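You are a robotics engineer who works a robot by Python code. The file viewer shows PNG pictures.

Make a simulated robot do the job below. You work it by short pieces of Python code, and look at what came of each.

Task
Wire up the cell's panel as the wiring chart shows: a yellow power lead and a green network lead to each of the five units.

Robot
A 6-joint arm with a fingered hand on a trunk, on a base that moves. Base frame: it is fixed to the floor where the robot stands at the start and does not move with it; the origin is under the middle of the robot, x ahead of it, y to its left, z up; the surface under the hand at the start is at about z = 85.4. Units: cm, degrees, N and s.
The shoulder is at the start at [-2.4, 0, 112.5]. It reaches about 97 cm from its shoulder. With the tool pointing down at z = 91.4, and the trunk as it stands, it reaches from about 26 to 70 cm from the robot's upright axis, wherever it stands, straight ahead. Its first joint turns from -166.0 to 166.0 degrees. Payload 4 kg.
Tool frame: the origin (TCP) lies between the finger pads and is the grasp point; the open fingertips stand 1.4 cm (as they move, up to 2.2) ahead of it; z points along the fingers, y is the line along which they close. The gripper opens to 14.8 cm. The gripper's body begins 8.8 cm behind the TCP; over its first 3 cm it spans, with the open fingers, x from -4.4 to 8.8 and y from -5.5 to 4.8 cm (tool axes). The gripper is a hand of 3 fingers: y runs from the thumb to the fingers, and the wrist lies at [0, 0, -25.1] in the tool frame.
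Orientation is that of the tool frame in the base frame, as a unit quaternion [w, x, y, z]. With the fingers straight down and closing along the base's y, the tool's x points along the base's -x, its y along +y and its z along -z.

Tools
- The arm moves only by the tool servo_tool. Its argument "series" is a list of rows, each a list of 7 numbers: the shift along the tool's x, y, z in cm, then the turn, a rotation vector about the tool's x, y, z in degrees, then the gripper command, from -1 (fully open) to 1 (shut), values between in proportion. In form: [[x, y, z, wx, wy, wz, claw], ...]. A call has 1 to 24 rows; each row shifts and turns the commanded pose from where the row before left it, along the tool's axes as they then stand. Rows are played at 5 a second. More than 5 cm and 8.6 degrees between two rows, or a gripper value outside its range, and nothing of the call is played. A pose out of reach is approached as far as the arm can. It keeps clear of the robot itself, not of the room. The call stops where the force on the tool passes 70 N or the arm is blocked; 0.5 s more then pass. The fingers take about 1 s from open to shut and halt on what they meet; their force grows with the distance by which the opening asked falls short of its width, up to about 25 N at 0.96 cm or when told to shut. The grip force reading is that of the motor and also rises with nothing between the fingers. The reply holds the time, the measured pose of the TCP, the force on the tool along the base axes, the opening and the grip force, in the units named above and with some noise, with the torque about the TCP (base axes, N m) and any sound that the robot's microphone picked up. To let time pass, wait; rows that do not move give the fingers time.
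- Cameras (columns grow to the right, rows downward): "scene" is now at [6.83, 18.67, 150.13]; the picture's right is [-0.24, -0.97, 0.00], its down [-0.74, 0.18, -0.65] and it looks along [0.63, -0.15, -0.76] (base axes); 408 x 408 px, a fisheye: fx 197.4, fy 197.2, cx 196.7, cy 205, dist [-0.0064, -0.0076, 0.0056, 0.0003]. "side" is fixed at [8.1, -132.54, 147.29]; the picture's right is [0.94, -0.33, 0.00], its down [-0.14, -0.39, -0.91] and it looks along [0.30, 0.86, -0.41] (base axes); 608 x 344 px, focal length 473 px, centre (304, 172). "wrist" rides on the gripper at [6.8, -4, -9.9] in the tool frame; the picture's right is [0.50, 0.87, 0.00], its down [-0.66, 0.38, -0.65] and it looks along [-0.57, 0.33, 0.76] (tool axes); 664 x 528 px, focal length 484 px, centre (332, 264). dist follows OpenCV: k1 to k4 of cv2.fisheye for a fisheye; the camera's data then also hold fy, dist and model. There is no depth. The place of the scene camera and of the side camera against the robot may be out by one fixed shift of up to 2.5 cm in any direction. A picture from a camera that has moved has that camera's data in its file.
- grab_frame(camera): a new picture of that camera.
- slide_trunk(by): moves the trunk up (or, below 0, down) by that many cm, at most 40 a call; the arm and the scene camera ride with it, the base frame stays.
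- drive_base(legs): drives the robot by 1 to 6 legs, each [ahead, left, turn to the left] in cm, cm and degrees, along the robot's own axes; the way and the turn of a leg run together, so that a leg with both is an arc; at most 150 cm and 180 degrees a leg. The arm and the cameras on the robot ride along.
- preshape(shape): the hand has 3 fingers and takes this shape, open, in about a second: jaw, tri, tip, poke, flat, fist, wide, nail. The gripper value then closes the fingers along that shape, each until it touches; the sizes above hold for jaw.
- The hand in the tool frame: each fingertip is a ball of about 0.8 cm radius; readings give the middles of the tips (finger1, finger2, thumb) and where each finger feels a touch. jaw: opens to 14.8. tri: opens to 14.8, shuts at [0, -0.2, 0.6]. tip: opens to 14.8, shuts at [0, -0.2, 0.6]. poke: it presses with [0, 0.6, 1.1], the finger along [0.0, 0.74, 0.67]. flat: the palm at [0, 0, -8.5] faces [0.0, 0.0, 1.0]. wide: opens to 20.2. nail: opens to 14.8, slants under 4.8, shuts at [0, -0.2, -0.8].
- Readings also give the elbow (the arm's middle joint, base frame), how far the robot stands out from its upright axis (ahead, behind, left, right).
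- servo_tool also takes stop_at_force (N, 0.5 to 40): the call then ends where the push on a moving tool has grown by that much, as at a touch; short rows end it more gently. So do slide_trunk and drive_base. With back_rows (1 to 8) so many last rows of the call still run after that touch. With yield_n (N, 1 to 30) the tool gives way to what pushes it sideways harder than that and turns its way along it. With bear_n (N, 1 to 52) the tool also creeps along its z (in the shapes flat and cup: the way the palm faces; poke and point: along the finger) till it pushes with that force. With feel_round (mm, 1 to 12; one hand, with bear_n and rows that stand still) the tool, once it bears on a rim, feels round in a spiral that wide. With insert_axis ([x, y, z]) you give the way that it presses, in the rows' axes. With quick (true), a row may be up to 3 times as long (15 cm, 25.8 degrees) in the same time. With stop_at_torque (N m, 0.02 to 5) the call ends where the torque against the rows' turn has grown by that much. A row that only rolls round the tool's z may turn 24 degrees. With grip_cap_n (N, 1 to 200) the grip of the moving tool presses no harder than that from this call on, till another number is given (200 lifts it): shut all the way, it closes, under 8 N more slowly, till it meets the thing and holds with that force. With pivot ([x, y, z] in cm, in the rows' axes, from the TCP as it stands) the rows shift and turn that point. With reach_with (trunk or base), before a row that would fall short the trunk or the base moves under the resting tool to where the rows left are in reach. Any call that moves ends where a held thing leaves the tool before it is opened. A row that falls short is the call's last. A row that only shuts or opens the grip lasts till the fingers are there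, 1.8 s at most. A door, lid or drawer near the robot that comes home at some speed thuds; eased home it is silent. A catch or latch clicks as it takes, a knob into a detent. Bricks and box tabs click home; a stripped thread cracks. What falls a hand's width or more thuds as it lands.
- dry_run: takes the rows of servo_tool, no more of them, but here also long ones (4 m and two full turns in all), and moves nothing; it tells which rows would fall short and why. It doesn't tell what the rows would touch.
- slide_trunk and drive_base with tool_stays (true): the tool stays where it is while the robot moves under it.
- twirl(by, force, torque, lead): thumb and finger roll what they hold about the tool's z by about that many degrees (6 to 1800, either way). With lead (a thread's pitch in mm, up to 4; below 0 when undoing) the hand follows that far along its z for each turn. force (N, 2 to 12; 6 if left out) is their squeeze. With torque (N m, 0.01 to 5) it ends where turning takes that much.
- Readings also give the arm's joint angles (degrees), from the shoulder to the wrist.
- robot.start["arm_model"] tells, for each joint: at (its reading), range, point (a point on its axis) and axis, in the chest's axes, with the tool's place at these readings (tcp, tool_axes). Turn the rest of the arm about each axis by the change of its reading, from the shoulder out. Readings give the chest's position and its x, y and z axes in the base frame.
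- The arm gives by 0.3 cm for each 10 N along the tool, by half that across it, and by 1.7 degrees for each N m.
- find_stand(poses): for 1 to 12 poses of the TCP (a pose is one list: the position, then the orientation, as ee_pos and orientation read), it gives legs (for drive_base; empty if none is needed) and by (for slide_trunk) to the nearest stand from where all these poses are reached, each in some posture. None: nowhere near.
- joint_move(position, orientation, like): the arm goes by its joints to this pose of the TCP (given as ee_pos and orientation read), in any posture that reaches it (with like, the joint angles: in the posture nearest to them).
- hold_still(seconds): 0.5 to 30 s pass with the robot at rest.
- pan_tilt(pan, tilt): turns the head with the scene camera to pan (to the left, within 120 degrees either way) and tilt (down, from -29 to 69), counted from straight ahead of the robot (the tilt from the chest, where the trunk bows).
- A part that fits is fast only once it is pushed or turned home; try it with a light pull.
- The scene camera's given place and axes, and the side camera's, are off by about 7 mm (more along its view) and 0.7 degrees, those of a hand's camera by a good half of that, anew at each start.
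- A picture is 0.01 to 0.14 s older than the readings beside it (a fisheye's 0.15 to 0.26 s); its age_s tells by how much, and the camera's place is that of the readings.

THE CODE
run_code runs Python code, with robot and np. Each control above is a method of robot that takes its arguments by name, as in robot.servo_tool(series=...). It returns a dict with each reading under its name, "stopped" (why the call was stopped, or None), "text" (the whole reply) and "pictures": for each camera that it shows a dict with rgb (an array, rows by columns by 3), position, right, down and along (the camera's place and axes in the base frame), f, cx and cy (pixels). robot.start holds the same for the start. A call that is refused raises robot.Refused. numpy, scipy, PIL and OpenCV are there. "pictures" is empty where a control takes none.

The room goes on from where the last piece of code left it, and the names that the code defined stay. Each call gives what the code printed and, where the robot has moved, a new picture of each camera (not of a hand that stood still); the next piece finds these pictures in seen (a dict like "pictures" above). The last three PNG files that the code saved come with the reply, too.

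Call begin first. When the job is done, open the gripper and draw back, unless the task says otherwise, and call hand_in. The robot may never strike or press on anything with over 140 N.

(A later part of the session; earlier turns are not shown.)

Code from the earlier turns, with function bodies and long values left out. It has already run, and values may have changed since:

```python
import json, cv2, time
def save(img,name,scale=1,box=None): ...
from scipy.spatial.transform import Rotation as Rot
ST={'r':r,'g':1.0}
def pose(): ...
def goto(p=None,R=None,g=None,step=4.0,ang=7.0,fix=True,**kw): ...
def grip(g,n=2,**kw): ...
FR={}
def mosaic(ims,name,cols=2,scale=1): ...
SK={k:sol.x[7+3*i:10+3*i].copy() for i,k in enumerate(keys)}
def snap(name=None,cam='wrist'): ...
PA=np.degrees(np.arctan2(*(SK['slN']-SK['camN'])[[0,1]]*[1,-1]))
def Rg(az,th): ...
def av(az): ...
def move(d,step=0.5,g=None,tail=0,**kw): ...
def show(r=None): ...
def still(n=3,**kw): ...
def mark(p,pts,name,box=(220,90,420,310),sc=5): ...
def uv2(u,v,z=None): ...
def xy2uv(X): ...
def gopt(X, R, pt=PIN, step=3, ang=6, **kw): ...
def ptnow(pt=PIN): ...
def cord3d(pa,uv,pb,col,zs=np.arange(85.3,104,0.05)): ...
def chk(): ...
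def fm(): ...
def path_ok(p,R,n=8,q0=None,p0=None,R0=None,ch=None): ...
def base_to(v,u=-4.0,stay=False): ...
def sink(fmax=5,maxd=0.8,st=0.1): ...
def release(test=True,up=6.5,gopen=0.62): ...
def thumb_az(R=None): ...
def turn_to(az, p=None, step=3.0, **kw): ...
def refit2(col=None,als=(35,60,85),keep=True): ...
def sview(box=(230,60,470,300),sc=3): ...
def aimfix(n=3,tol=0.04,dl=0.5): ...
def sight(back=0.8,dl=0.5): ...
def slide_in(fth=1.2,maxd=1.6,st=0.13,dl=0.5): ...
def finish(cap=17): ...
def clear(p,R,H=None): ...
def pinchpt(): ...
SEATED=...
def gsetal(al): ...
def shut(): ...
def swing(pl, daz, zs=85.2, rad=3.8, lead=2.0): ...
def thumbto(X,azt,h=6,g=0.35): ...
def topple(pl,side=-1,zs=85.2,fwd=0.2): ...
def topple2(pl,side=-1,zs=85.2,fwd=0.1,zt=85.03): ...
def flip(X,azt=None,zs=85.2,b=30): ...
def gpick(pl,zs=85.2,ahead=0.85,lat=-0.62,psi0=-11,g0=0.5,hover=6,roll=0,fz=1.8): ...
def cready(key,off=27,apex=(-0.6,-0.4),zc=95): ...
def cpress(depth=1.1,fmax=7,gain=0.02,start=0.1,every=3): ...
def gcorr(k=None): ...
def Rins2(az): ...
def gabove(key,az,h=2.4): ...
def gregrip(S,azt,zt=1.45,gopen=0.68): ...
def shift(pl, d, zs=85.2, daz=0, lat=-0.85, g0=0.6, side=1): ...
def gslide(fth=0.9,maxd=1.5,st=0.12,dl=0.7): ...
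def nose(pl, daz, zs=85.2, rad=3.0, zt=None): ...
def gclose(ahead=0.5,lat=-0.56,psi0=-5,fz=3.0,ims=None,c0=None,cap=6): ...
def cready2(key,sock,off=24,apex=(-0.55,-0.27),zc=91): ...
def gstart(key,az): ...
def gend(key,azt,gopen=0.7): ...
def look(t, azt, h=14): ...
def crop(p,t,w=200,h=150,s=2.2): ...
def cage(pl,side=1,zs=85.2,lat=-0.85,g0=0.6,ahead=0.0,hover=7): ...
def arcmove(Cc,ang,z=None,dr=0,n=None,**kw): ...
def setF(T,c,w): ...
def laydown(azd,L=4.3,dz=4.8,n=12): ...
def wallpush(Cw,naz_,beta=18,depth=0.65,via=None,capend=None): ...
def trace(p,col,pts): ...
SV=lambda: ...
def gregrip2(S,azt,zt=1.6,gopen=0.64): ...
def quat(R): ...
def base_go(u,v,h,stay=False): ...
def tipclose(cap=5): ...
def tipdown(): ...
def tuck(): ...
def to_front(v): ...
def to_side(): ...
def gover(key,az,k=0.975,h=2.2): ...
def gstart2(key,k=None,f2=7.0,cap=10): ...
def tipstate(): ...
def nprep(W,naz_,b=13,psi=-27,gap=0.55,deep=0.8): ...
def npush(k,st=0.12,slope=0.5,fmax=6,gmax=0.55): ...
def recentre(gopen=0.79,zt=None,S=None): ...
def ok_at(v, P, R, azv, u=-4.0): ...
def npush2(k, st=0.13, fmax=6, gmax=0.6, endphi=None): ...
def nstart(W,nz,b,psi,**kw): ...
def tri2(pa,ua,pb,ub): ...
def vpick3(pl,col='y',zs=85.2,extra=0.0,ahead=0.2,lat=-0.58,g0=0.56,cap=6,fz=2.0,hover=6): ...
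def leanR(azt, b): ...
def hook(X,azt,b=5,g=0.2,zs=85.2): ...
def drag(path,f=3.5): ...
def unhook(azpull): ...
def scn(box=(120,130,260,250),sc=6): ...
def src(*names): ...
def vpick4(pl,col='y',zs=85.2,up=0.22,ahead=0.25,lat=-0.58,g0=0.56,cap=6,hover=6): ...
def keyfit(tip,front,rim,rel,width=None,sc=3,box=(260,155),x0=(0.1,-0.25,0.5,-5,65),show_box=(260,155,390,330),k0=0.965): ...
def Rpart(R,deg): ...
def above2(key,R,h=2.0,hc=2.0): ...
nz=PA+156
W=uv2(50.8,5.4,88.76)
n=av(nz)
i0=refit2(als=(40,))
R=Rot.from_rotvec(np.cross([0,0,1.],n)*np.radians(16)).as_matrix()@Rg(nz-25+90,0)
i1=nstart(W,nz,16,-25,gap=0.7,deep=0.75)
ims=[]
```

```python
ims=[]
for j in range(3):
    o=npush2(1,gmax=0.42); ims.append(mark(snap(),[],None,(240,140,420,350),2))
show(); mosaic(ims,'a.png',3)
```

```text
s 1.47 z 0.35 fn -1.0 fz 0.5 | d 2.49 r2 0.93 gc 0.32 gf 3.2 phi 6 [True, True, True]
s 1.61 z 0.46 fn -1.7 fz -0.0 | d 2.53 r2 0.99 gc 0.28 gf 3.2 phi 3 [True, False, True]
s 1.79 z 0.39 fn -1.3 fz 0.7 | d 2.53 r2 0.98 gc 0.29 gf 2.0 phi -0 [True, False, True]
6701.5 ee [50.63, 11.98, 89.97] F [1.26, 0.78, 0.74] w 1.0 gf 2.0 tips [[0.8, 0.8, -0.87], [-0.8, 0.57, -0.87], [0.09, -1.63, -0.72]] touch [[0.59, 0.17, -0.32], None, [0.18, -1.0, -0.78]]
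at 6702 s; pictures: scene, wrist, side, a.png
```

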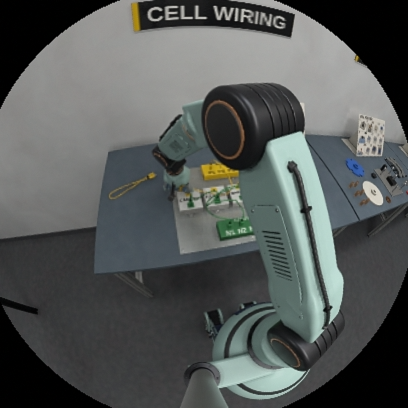

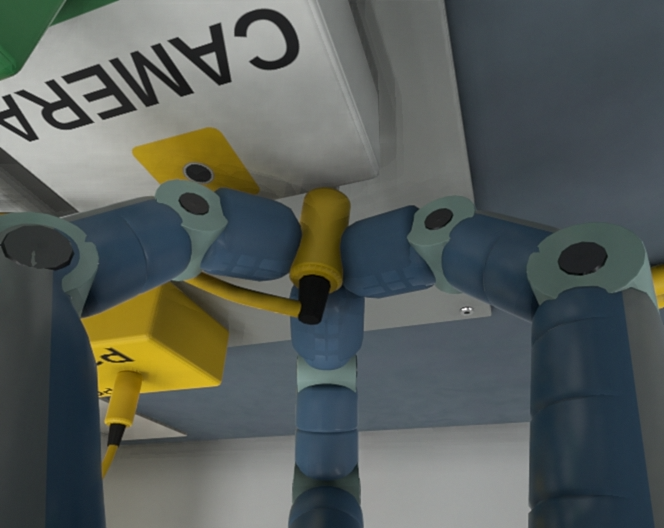

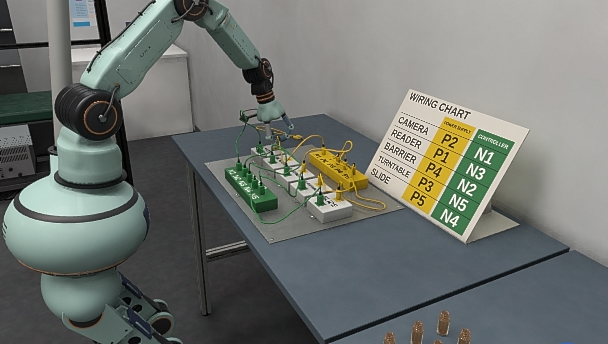

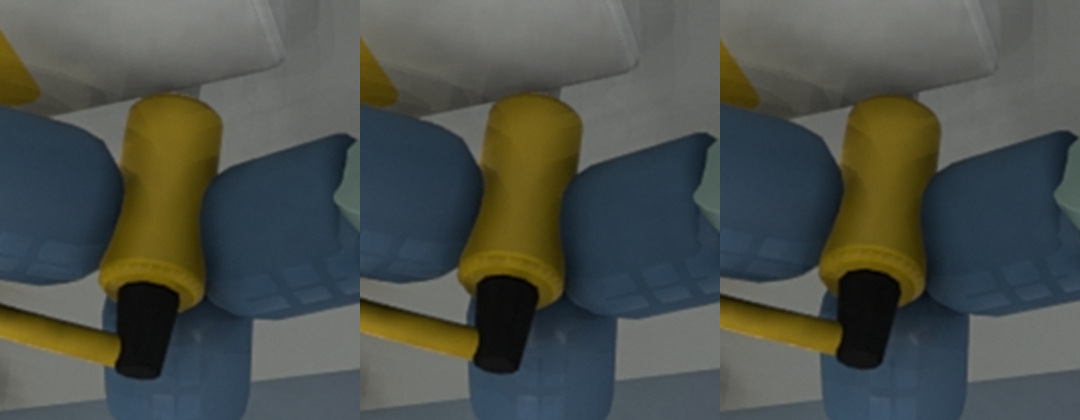

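```python
move(-av(PA+175)*1.0,0.3,tail=2); chk(); move([0,0,1.8],0.4,tail=2); chk(); show()
i0=refit2(als=(70,85),keep=False); save(i0,'a.png'); save(sview((200,90,400,220),5),'b.png')
```

```text
6704.6 ee [51.55, 12.01, 91.79] F [-0.3, 0.35, -0.24] w 1.04 gf 3.4 tips [[0.9, 0.84, -0.87], [-0.75, 0.59, -1.03], [0.0, -1.46, -0.8]] touch [[0.69, 0.22, -0.7], [-0.33, 0.01, -1.13], [0.29, -1.02, -0.72]]
alpha 63 psi -18 rms 0.17 k 0.926 T [ 1.58 -0.73  1.52] c [ 0.69 -0.45 -0.32] gcen [ 0.22 -0.22]
at 6705 s; pictures: scene, wrist, side, a.png, b.png
```

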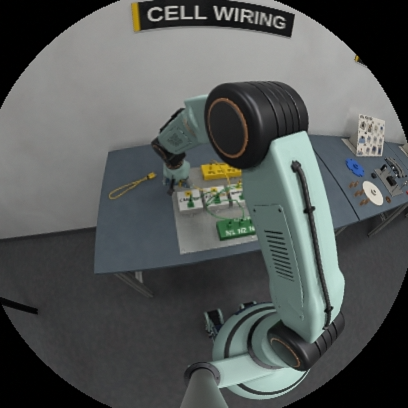

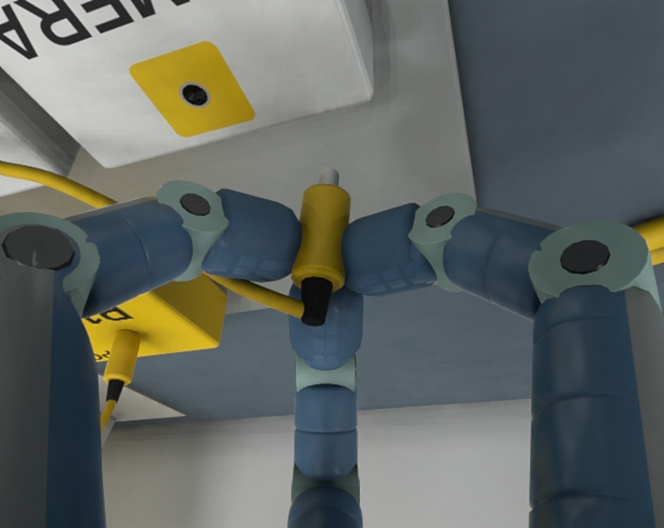

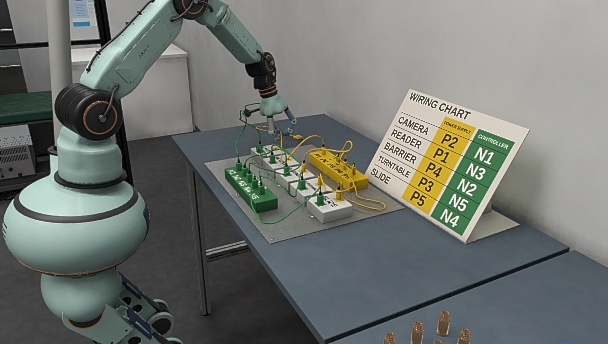

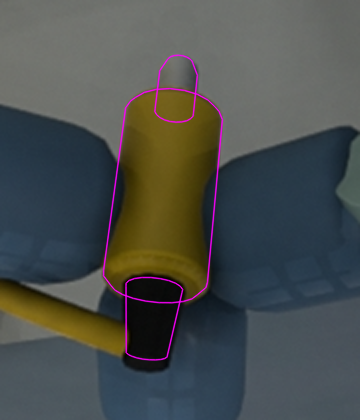

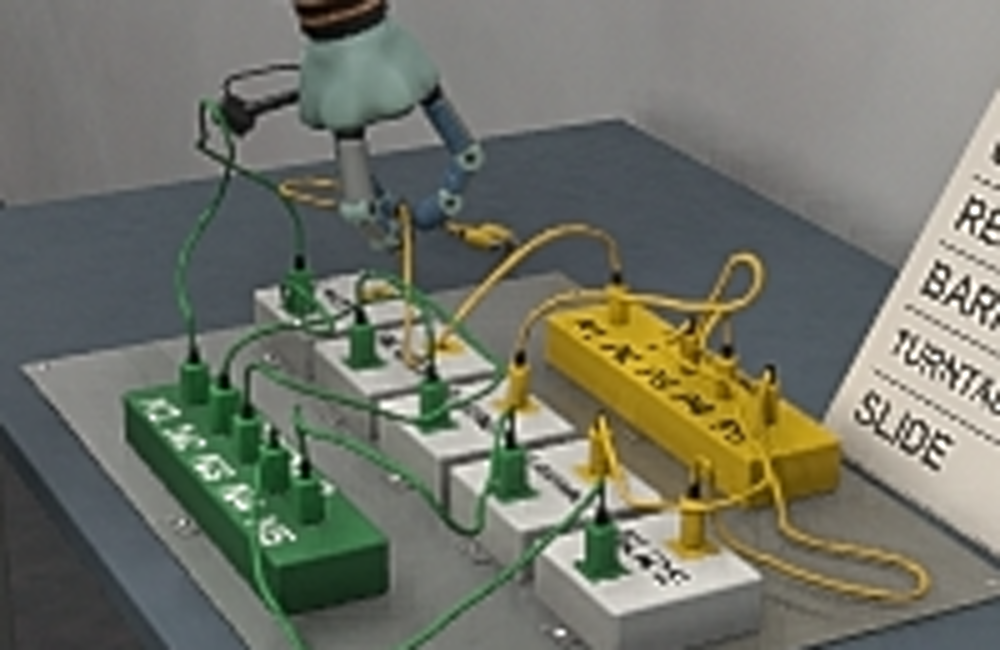

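```python
R=pose()[1]; T=ST['T']; print(ptnow(T))
Rr=Rpart(R,4); 
for v,u in((0,50.5),(-3.5,49.8)):
    p=uv2(u,v,90.0)-Rr@T; print(path_ok(p,Rr)[0],clear(p,Rr))
    r=gopt(uv2(u,v,90.0),Rr,T,step=0.6); chk(); print(still(3))
show(); i0=refit2(als=(63,),keep=True); save(i0,'a.png'); save(sview((200,90,400,220),5),'b.png')
```

```text
[50.34 12.34 89.85]
25.577116432552604 (np.float64(2.971783995098312), 'cam3')
[ 0.11 -0.05 -0.09]
22.69375830648829 (np.float64(2.4573235960596427), 'rdN_23')
[ 0.13 -0.05 -0.37]
6710.3 ee [50.94, 2.93, 91.89] F [0.13, -0.05, -0.37] w 1.04 gf 3.3 tips [[0.9, 0.84, -0.87], [-0.81, 0.43, -1.02], [0.0, -1.46, -0.8]] touch [[0.7, 0.24, -0.72], [-0.27, 0.02, -1.13], [0.13, -1.03, -0.68]]
alpha 69 psi -16 rms 0.22 k 0.984 T [ 1.38 -0.63  1.75] c [ 0.64 -0.42 -0.3 ] gcen [ 0.25 -0.23]
at 6710 s; pictures: scene, wrist, side, a.png, b.png
```

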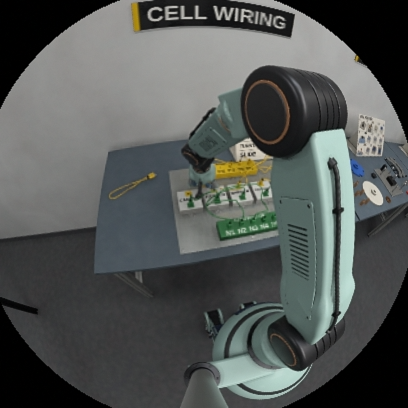

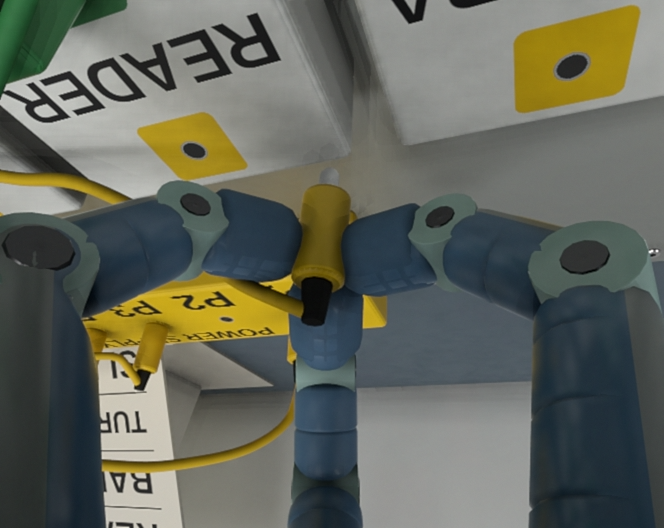

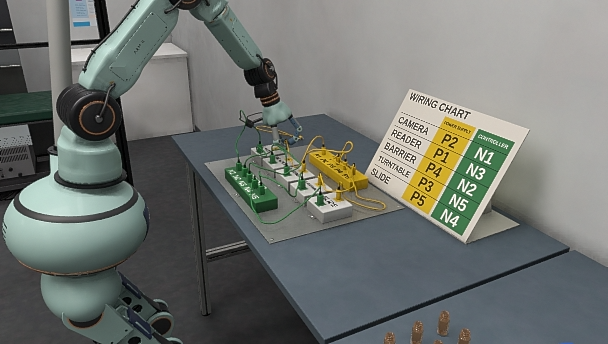

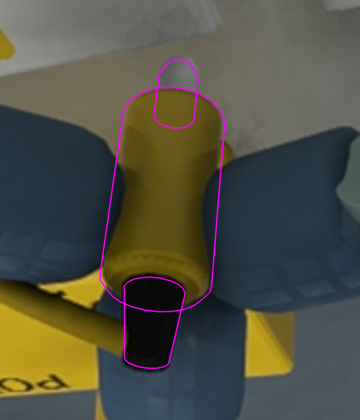

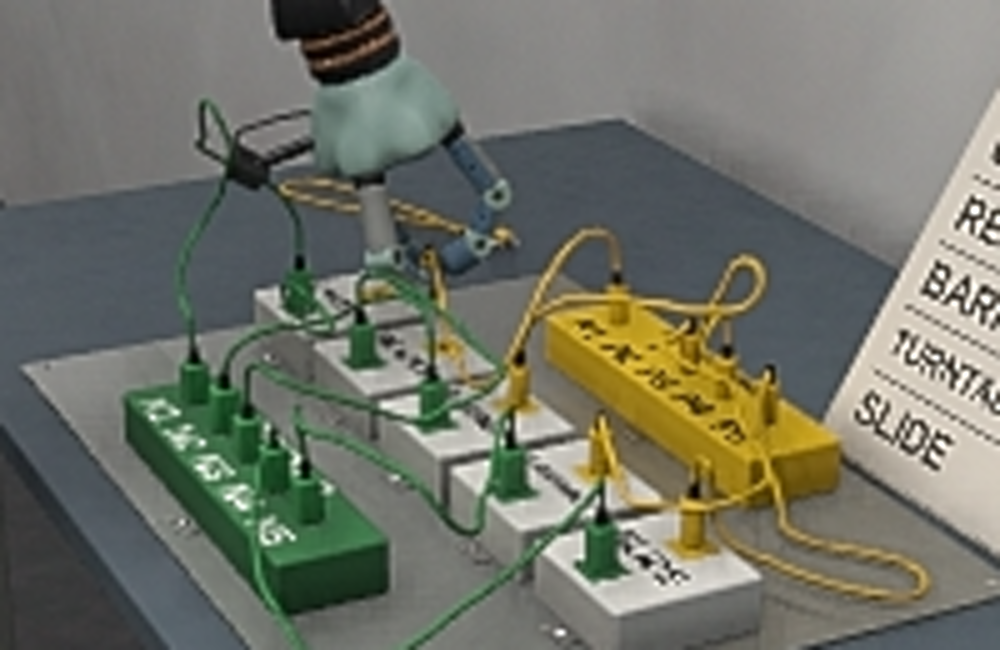

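```python
R=Rpart(pose()[1],3); p=SK['rdP']+[0,0,1.4]-R@ST['T']; print(path_ok(p,R)[0],clear(p,R),clear(p-[0,0,2.2],R))
i0=above2('rdP',R,h=1.5,hc=1.3); show()
sight(); i1=aimfix(); mosaic([i0,i1],'a.png',2); save(sview((200,90,400,220),5),'b.png')
```

```text
21.520399601047384 (np.float64(2.5876819271301175), 'rdN_21') (np.float64(0.9695532511542582), 'rd3')
socket off [-0.08  0.13 -0.  ]
6715.1 ee [50.54, -1.28, 92.18] F [0.21, -0.09, 0.25] w 1.04 gf 3.5 tips [[0.9, 0.84, -0.87], [-0.81, 0.43, -1.02], [0.0, -1.46, -0.8]] touch [[0.71, 0.22, -0.7], [-0.28, 0.04, -1.24], [0.17, -0.94, -0.69]]
aim err [ 0.28 -0.01] fit 0.19
aim err [ 0.05 -0.  ] fit 0.21
aim err [ 0.04 -0.01] fit 0.23
aim err [-0.07  0.02] fit 0.24
at 6721 s; pictures: scene, wrist, side, a.png, b.png
```

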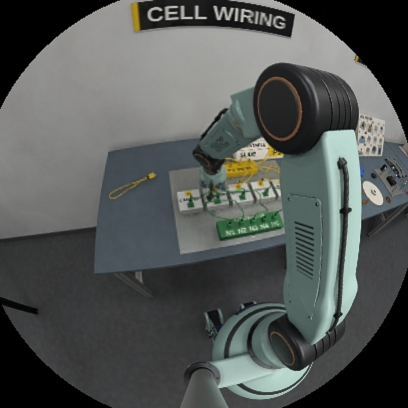

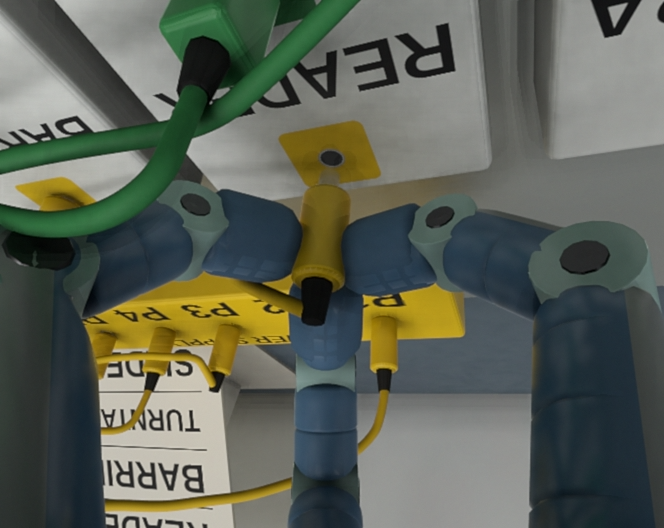

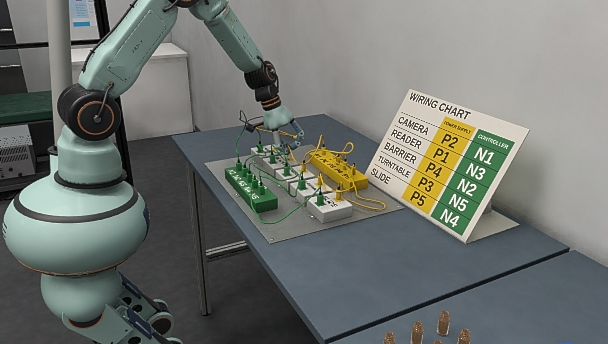

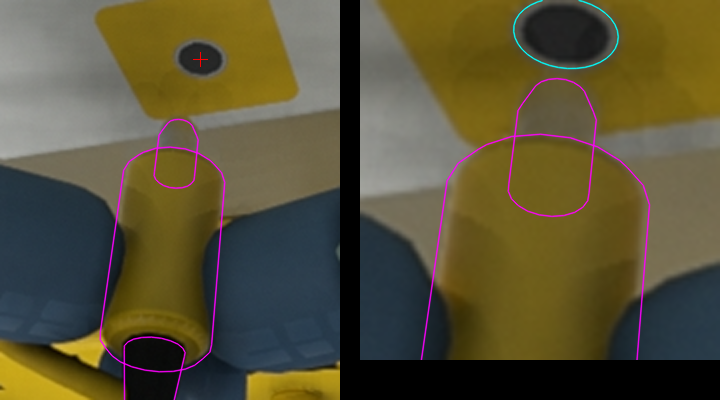

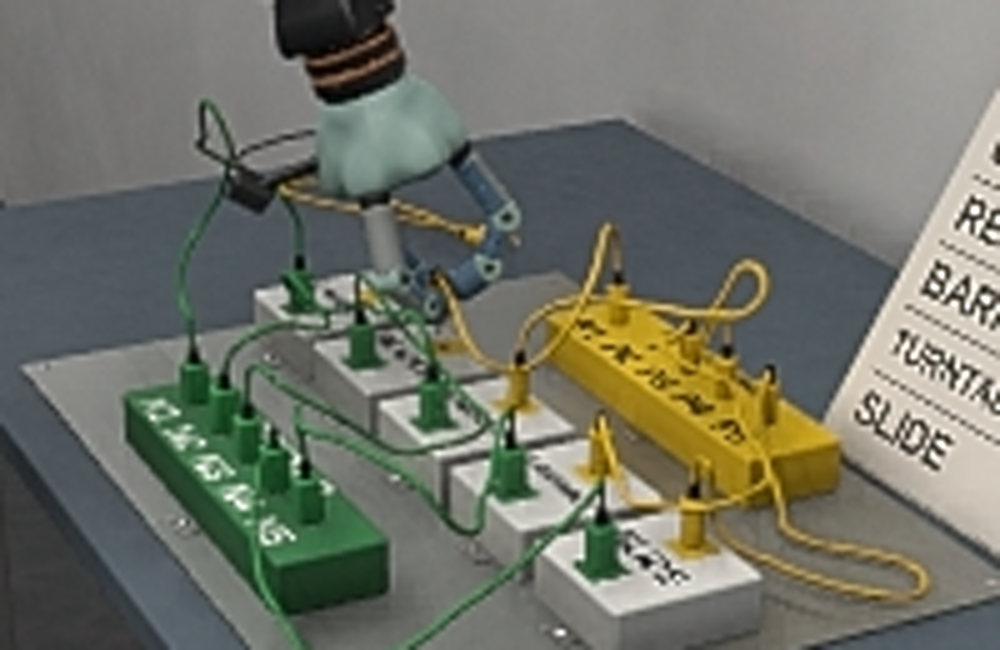

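```python
i0=slide_in(fth=1.2); i1=sink(3.2,maxd=0.7); mosaic([i0,i1],'a.png',2)
```

```text
0.10 [ 0.1 -0.2 -0.4]; 0.08 [-0.1 -0.5 -0. ]; -0.05 [-0.4 -0.6  1.2]
-0.13 [ 0.1 -0.8  2.2]; -0.24 [-0.4 -0.4  2.6]; -0.24 [-0.1 -0.7  4.2]
6728.1 ee [50.67, -1.25, 90.69] F [0.04, -0.59, 4.41] w 0.93 gf 0.2 tips [[0.88, 0.81, -0.79], [-0.75, 0.51, -0.8], [-0.06, -1.53, -0.71]] touch [[0.67, 0.18, -0.7], None, [0.32, -1.09, -0.53]]
at 6728 s; pictures: scene, wrist, side, a.png
```

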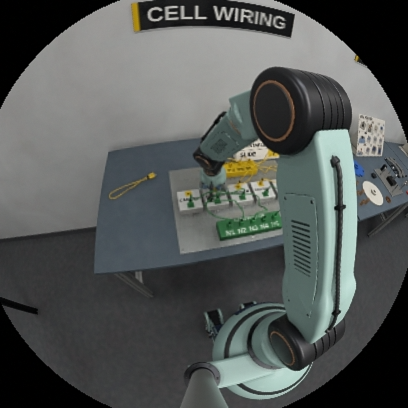

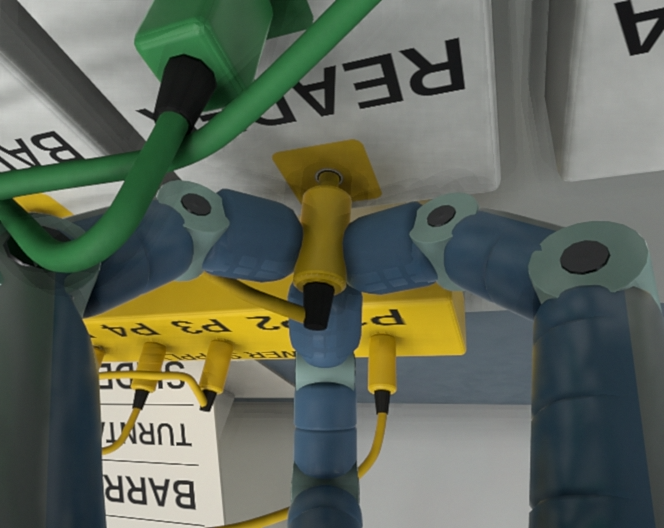

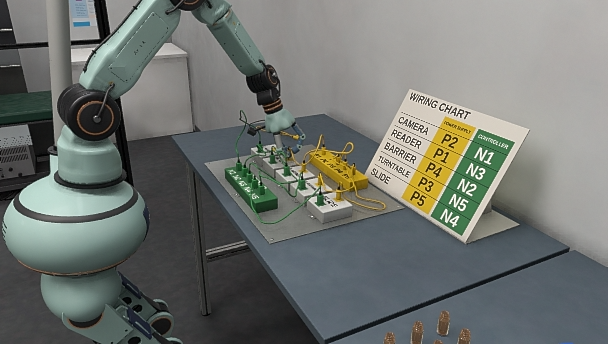

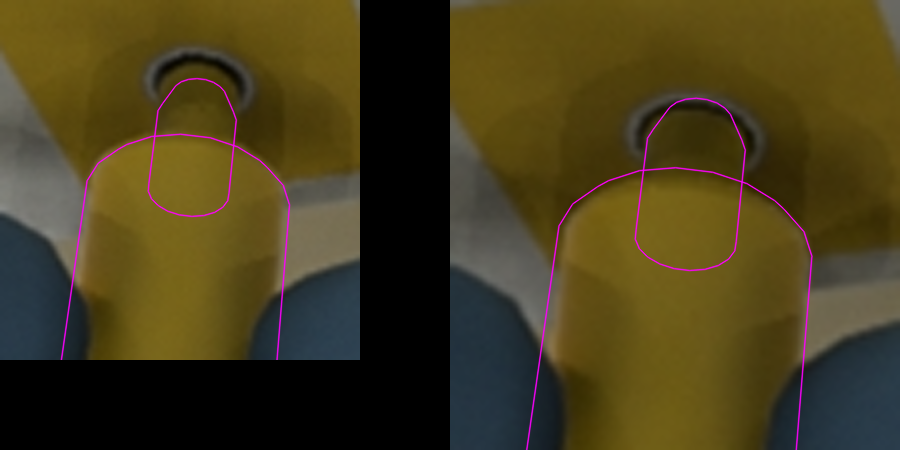

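```python
hd=av(thumb_az()-60); move(-hd*0.15,0.15,tail=2); print(fm(),thumb_az()-PA)
ims=recentre(gopen=0.8,zt=1.5); mosaic(ims,'a.png',2); print(still(3))
```

```text
[0.21 0.01 3.18] -136.63663851305614
6733.7 ee [49.72, -0.85, 90.23] F [0.21, 0.17, 0.29] w 0.8 gf 6.4 tips [[1.19, 0.56, -0.84], [-1.03, 0.6, -0.85], [0.04, -1.17, -0.81]] touch [[0.56, 0.35, -0.91], [-0.48, 0.31, -0.69], [-0.08, -0.59, -0.77]]
centre [0.07 0.06] 1.227282055573842
[ 0.43 -0.11  0.18]
at 6734 s; pictures: scene, wrist, side, a.png
```

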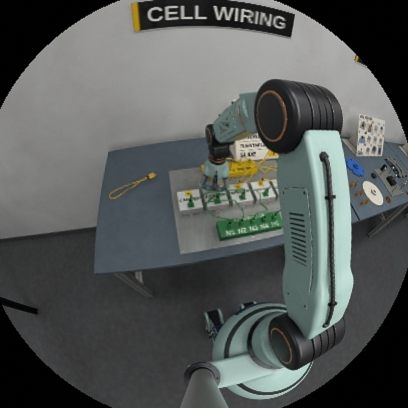

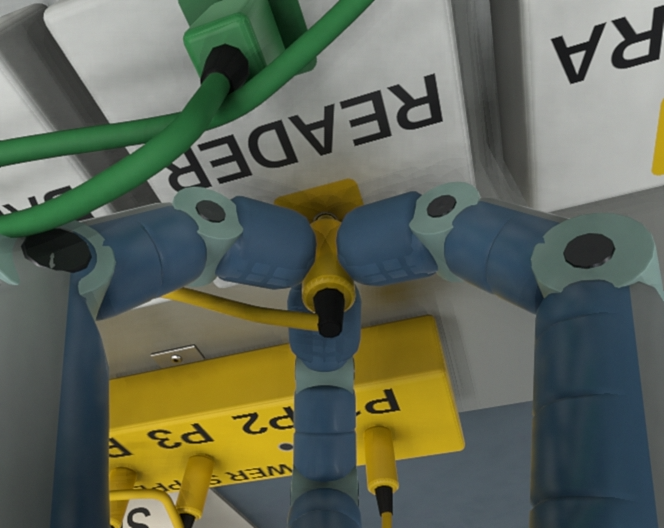

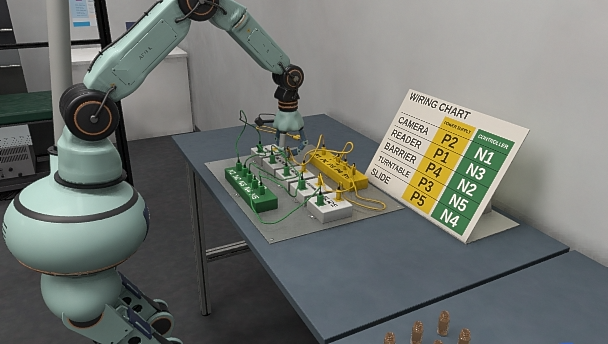

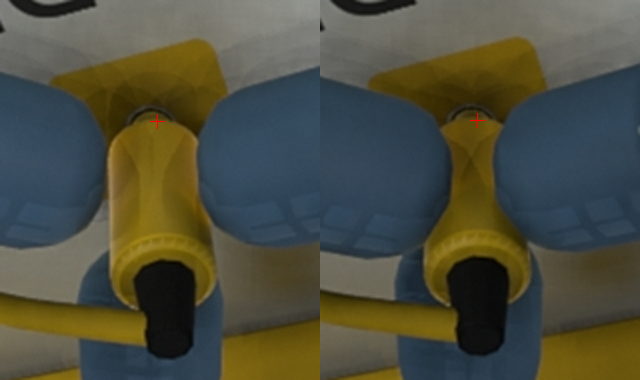

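```python
h,im=finish(); print(h); save(im,'a.png')
```

```text
1.49 [ 2.2 -1.9  2.2] d0.0; 1.49 [ 1.1 -0.4  4.6] d0.0; 1.25 [ 0.6 -0.2  5.8] d0.0; 1.21 [ 0.1 -0.3  6.7] d0.0; 1.20 [ 0.3 -0.6  8.9] d0.0; 1.16 [ 0.3 -0.3  9.3] d0.0; 1.09 [ 0.2 -0.2 10.8] d0.0; 0.94 [-0.5 -0.3  8.9] d0.0; 0.73 [-0.5 -0.2  9. ] d0.1['heard: snap']; 0.68 [ 1.1 -1.  10.8] d0.0; 0.68 [ 1.6 -0.8 11.8] d0.0; 0.60 [-0.4 -0.7 15.6] d0.1
6746.9 ee [49.79, -1.04, 89.36] F [-0.44, -0.67, 15.62] w 0.88 gf 16.7 tips [[1.11, 0.69, -0.89], [-1.03, 0.66, -0.88], [-0.02, -1.11, -0.87]] touch [[0.64, 0.41, -0.53], [-0.5, 0.39, -0.49], [0.02, -0.61, -0.52]]
True
at 6747 s; pictures: scene, wrist, side, a.png
```

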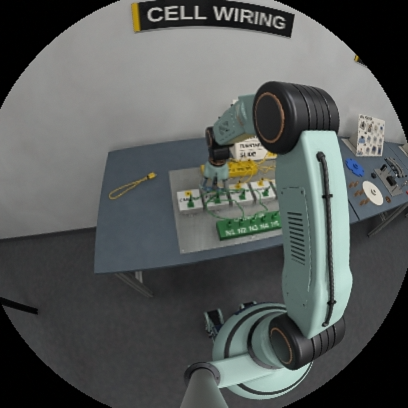

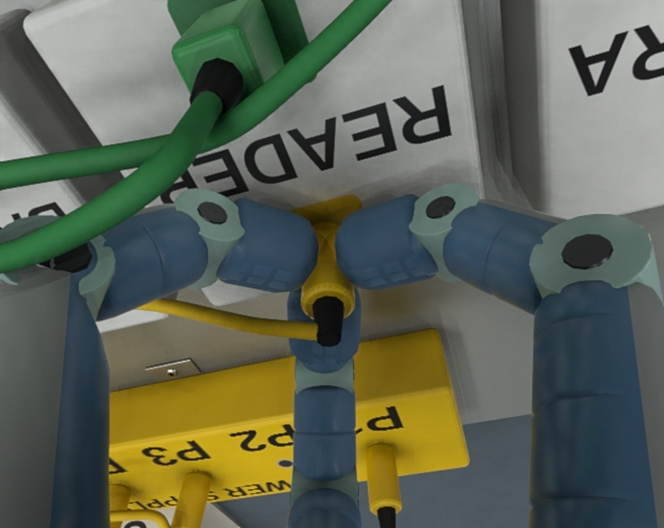

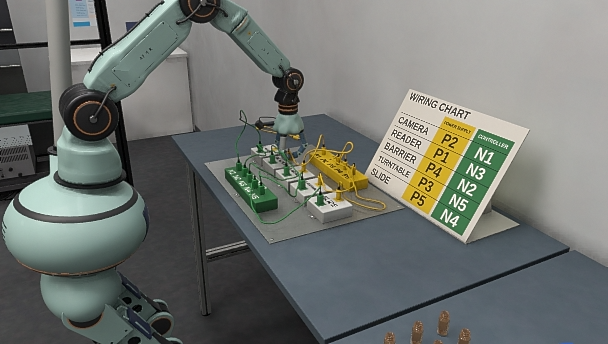

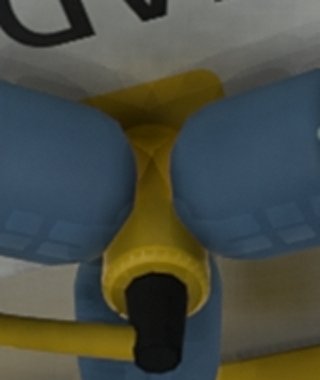

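```python
ok=release(up=5.0,gopen=0.7); print(ok); SEATED.append('rdP')
r=move([0,0,5],1.0,tail=2,stop_at_force=2.5); print(r['stopped']); show()
save(sview((200,70,400,220),5),'b.png')
```

```text
pull 0.89 [-1.28  0.16 -2.91]
6761.1 ee [49.7, -1.05, 94.58] F [0.19, 0.2, 0.14] w 2.11 gf 0.0 tips [[1.56, 1.0, -0.8], [-1.61, 0.85, -0.82], [0.02, -1.89, -0.82]] touch None
True
None
6763.9 ee [49.82, -1.07, 99.62] F [0.02, -0.01, 0.03] w 2.11 gf 0.0 tips [[1.56, 1.0, -0.8], [-1.61, 0.85, -0.82], [0.02, -1.89, -0.82]] touch None
at 6764 s; pictures: scene, wrist, side, b.png
```

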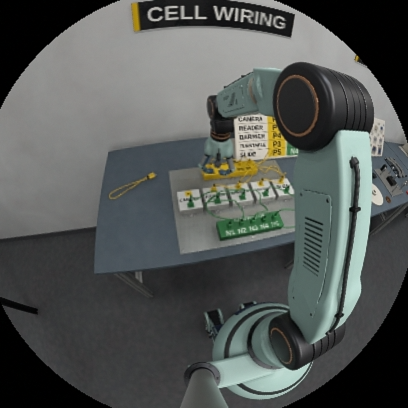

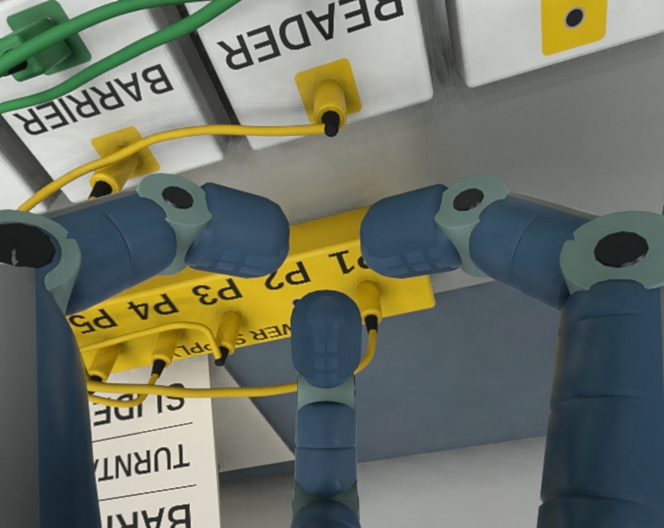

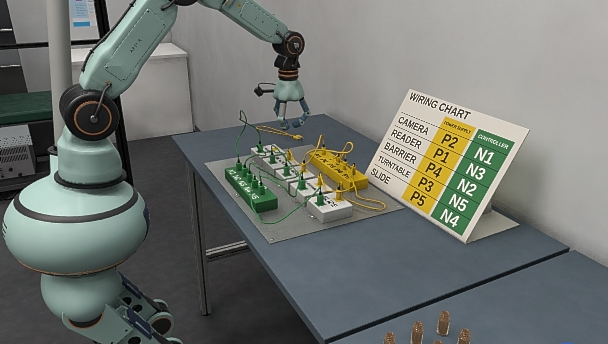

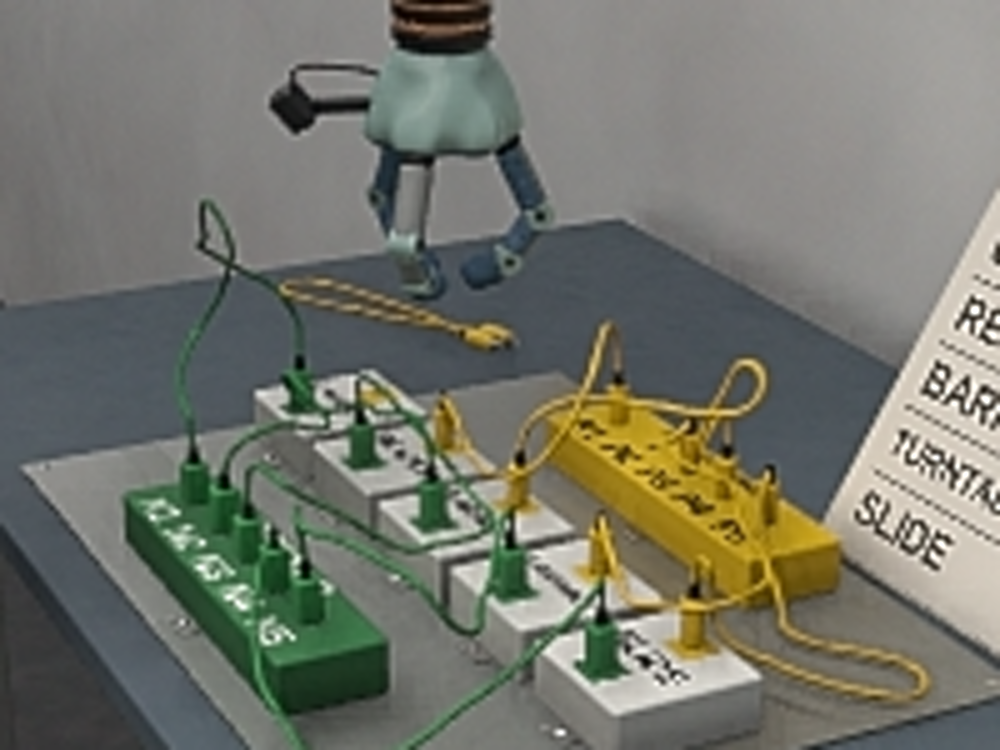

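```python
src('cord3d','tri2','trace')
move([0,0,3],1.5); grip(0.4,3)
pA=look(uv2(56,-14,92),PA+215,h=14); FR['A']=pA
pB=look(uv2(56,-14,92),PA+130,h=14); FR['B']=pB
mosaic([pA['rgb'],pB['rgb']],'a.png',2)
```

```text
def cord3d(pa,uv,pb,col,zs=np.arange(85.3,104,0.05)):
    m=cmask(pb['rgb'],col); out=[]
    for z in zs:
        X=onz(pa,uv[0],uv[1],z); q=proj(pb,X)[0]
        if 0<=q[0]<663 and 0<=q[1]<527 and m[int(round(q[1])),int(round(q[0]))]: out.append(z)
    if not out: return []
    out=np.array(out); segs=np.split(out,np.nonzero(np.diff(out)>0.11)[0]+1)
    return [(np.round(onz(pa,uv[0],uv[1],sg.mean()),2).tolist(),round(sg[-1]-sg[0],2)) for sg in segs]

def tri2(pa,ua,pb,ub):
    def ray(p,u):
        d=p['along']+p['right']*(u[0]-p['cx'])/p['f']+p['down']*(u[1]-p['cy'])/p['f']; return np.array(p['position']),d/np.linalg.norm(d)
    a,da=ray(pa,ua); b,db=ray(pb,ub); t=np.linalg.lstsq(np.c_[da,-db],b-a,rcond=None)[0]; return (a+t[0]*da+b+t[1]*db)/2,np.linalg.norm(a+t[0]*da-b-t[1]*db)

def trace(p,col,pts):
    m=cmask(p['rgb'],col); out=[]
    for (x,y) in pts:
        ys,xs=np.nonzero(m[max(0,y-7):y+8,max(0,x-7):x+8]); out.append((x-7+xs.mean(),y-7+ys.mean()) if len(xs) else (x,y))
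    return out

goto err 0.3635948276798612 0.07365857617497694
at 6771 s; pictures: scene, wrist, side, a.png
```

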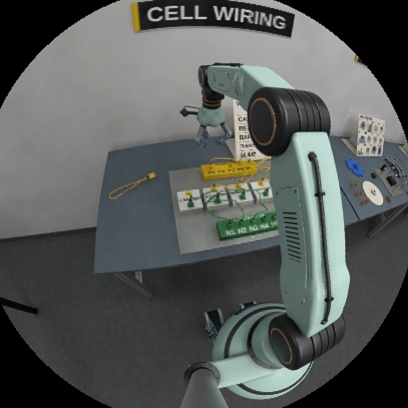

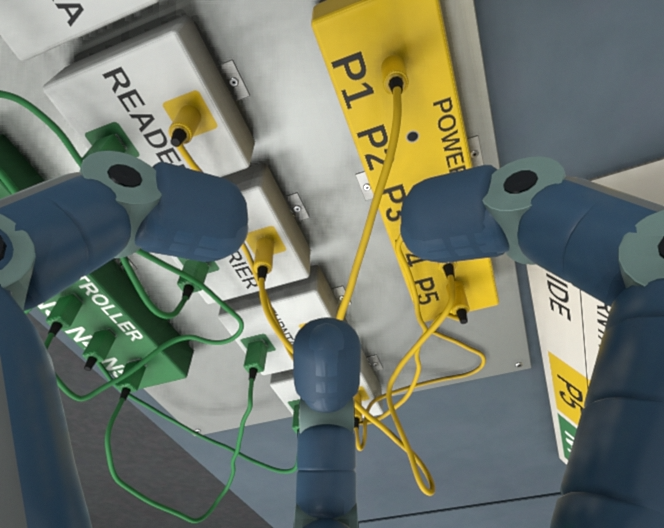

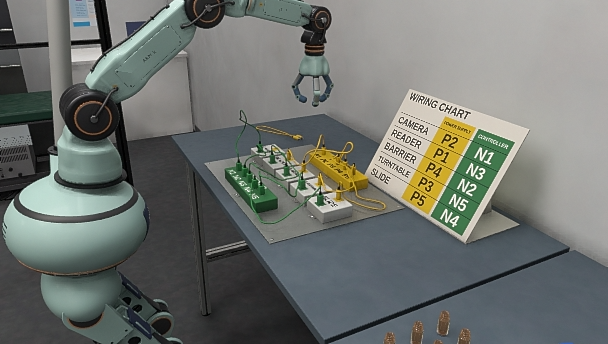

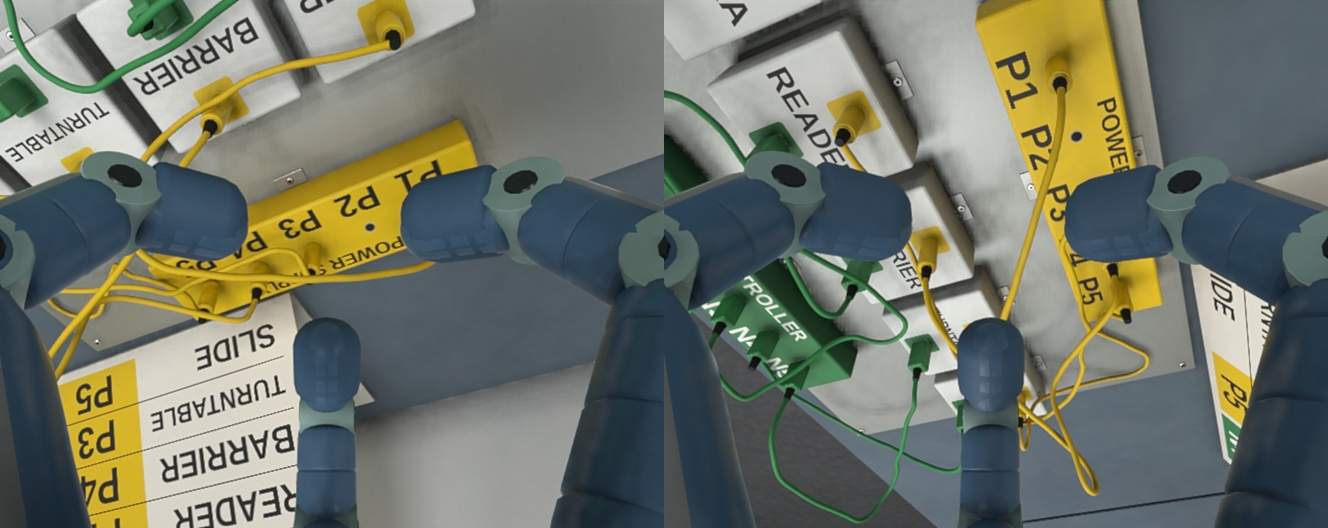

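```python
def c3(pa,pts,pb,col='y'):
    for uv in trace(pa,col,pts):
        print(np.round(uv),[(np.round(xy2uv(X),1).tolist(),X[2],w) for X,w in cord3d(pa,uv,pb,col,np.arange(89.3,101,0.05)) if w<1.6])
ps=snap(None,'side')
print('first leg from B'); c3(pB,[(397,110),(393,150),(378,200),(362,255),(347,300)],pA)
print('from A'); c3(pA,[(340,55),(290,65),(230,90),(175,128),(160,262),(200,279),(260,283),(350,277),(410,270)],pB)
pC=look(uv2(54,-18,92),PA+170,h=15); FR['C']=pC
print('A vs C'); c3(pA,[(340,55),(290,65),(230,90),(175,128),(160,262),(200,279),(260,283),(350,277),(410,270)],pC)
save(cv2.resize(pC['rgb'],None,fx=2,fy=2),'a.png')
```

```text
first leg from B
[397. 110.] [([60.6, -11.2], 89.57, np.float64(0.55))]
[393. 150.] [([59.8, -13.5], 89.7, np.float64(0.8)), ([60.1, -10.3], 95.45, np.float64(0.5))]
[379. 200.] [([57.9, -16.7], 89.57, np.float64(0.55)), ([58.0, -16.3], 90.26, np.float64(0.45)), ([58.8, -12.1], 96.57, np.float64(0.55))]
[360. 255.] []
[345. 300.] []
from A
[340.  56.] []
[290.  65.] []
[230.  90.] [([48.5, -16.7], 89.52, np.float64(0.45))]
[174. 127.] [([48.4, -19.6], 91.77, np.float64(0.65))]
[160. 262.] []
[200. 279.] [([59.7, -26.6], 89.42, np.float64(0.25)), ([59.3, -26.2], 90.02, np.float64(0.65)), ([58.4, -25.3], 91.27, np.float64(1.35))]
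[260. 282.] [([55.1, -17.4], 98.4, np.float64(0.1))]
[350. 277.] [([59.0, -14.2], 95.7, np.float64(0.8)), ([57.5, -13.6], 97.42, np.float64(0.55))]
[410. 269.] [([55.1, -9.9], 100.97, np.float64(0.05))]
A vs C
[340.  56.] [([49.2, -10.3], 90.55, np.float64(1.3))]
[290.  65.] [([48.7, -12.9], 89.82, np.float64(1.05))]
[230.  90.] []
[174. 127.] []
[160. 262.] [([57.1, -28.3], 89.4, np.float64(0.2)), ([50.8, -19.7], 100.17, np.float64(1.25))]
[200. 279.] [([53.9, -20.4], 97.92, np.float64(0.05)), ([52.5, -18.8], 100.07, np.float64(0.05))]
[260. 282.] []
[350. 277.] [([54.8, -12.5], 100.57, np.float64(0.85))]
[410. 269.] []
at 6773 s; pictures: scene, wrist, side, a.png
```

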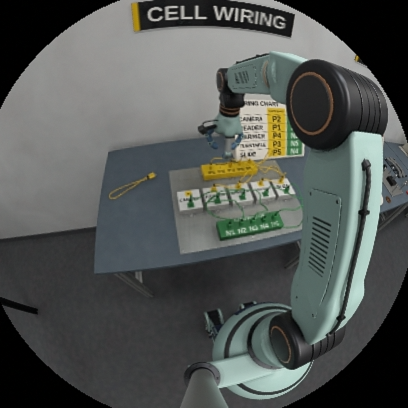

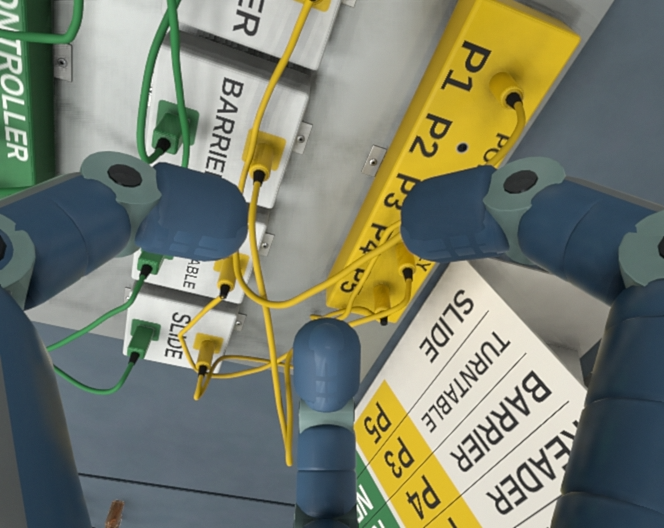

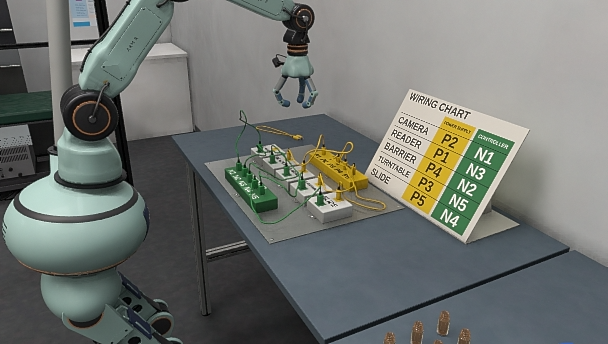

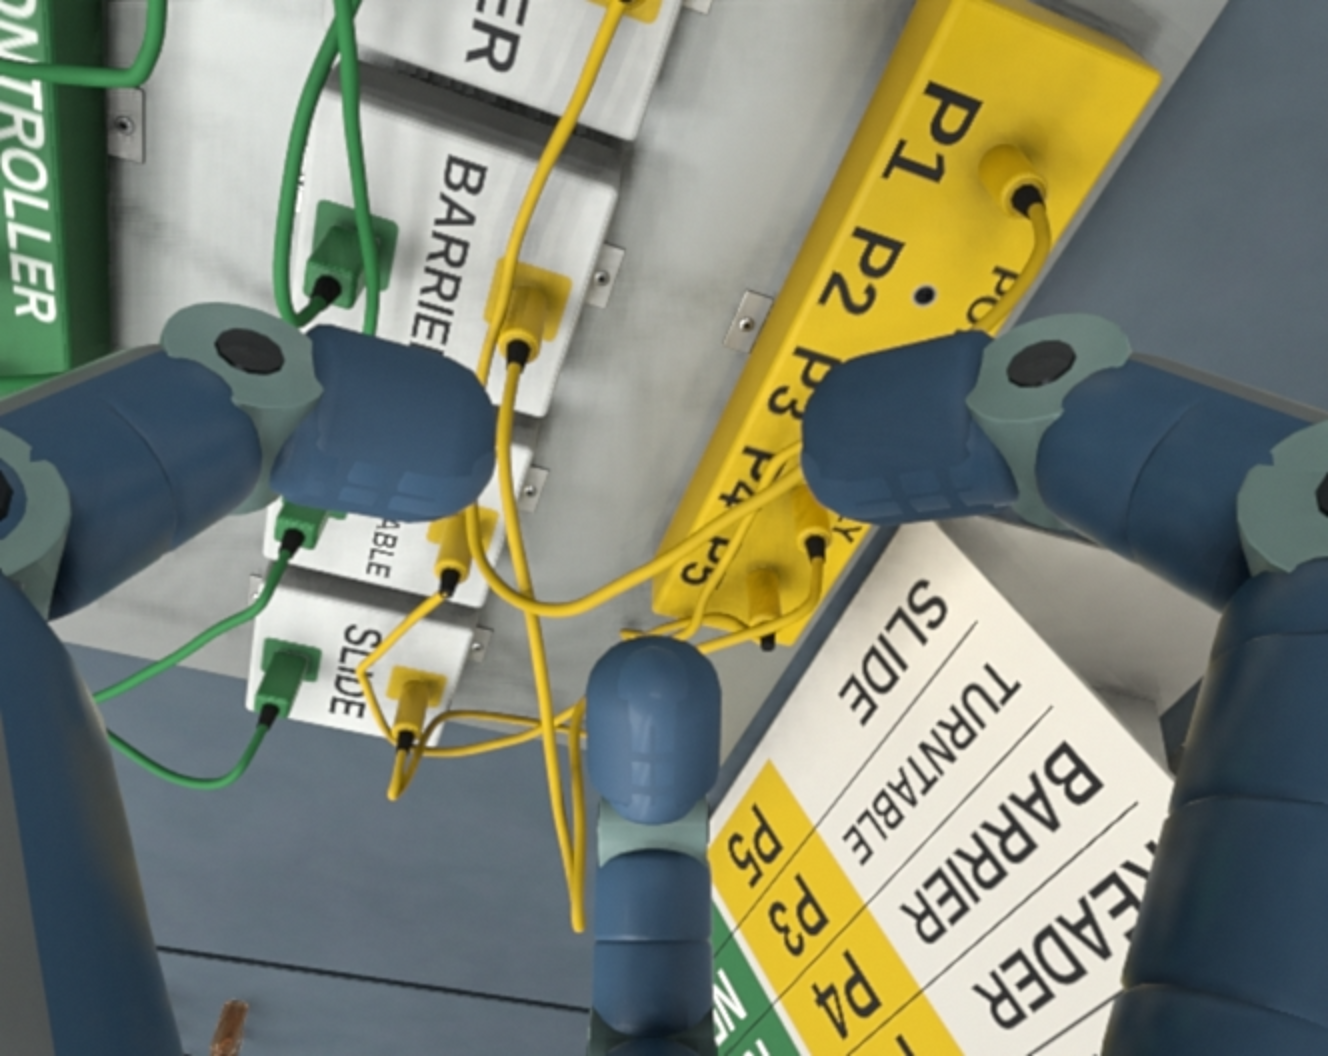

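```python
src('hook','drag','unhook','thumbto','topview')
goto(uv2(58,6,108),Rg(PA+170,0),step=3)
base_to(24,u=-3,stay=True)
pA=look(uv2(60,26,85.5),PA+200,h=19); FR['A']=pA; show()
```

```text
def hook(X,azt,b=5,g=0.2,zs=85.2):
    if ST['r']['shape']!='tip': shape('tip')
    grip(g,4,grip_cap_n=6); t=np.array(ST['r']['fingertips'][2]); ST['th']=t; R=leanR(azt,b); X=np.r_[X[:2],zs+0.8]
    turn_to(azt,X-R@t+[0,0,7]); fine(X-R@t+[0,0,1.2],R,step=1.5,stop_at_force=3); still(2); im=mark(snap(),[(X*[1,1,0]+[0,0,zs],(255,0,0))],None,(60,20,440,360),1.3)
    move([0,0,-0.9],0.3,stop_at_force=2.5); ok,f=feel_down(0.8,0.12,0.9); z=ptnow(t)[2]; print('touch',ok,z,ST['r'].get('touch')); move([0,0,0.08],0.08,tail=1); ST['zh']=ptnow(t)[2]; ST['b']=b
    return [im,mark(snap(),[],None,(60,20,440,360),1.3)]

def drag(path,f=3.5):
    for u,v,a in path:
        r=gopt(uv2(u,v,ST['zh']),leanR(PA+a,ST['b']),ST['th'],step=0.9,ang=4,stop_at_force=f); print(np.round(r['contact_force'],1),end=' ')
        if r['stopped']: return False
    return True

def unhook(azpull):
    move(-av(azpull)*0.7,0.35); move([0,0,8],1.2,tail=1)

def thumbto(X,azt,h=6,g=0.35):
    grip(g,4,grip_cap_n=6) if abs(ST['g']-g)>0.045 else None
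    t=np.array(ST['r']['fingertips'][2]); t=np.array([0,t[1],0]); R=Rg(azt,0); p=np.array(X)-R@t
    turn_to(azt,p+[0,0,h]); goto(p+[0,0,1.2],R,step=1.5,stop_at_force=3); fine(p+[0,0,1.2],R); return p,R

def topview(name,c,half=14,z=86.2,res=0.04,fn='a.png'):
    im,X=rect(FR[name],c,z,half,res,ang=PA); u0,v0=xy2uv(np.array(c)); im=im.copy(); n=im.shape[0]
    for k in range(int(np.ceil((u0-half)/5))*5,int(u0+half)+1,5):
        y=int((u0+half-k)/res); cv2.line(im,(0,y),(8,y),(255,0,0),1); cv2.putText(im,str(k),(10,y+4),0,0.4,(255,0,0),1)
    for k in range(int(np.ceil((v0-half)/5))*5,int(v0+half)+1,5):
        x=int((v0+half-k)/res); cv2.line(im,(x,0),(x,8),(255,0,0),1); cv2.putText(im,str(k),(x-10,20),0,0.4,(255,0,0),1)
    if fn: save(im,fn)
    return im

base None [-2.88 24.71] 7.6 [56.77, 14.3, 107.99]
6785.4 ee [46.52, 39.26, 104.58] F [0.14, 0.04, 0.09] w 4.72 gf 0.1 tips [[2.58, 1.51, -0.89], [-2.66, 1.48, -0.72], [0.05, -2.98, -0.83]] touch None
at 6785 s; pictures: scene, wrist, side
```

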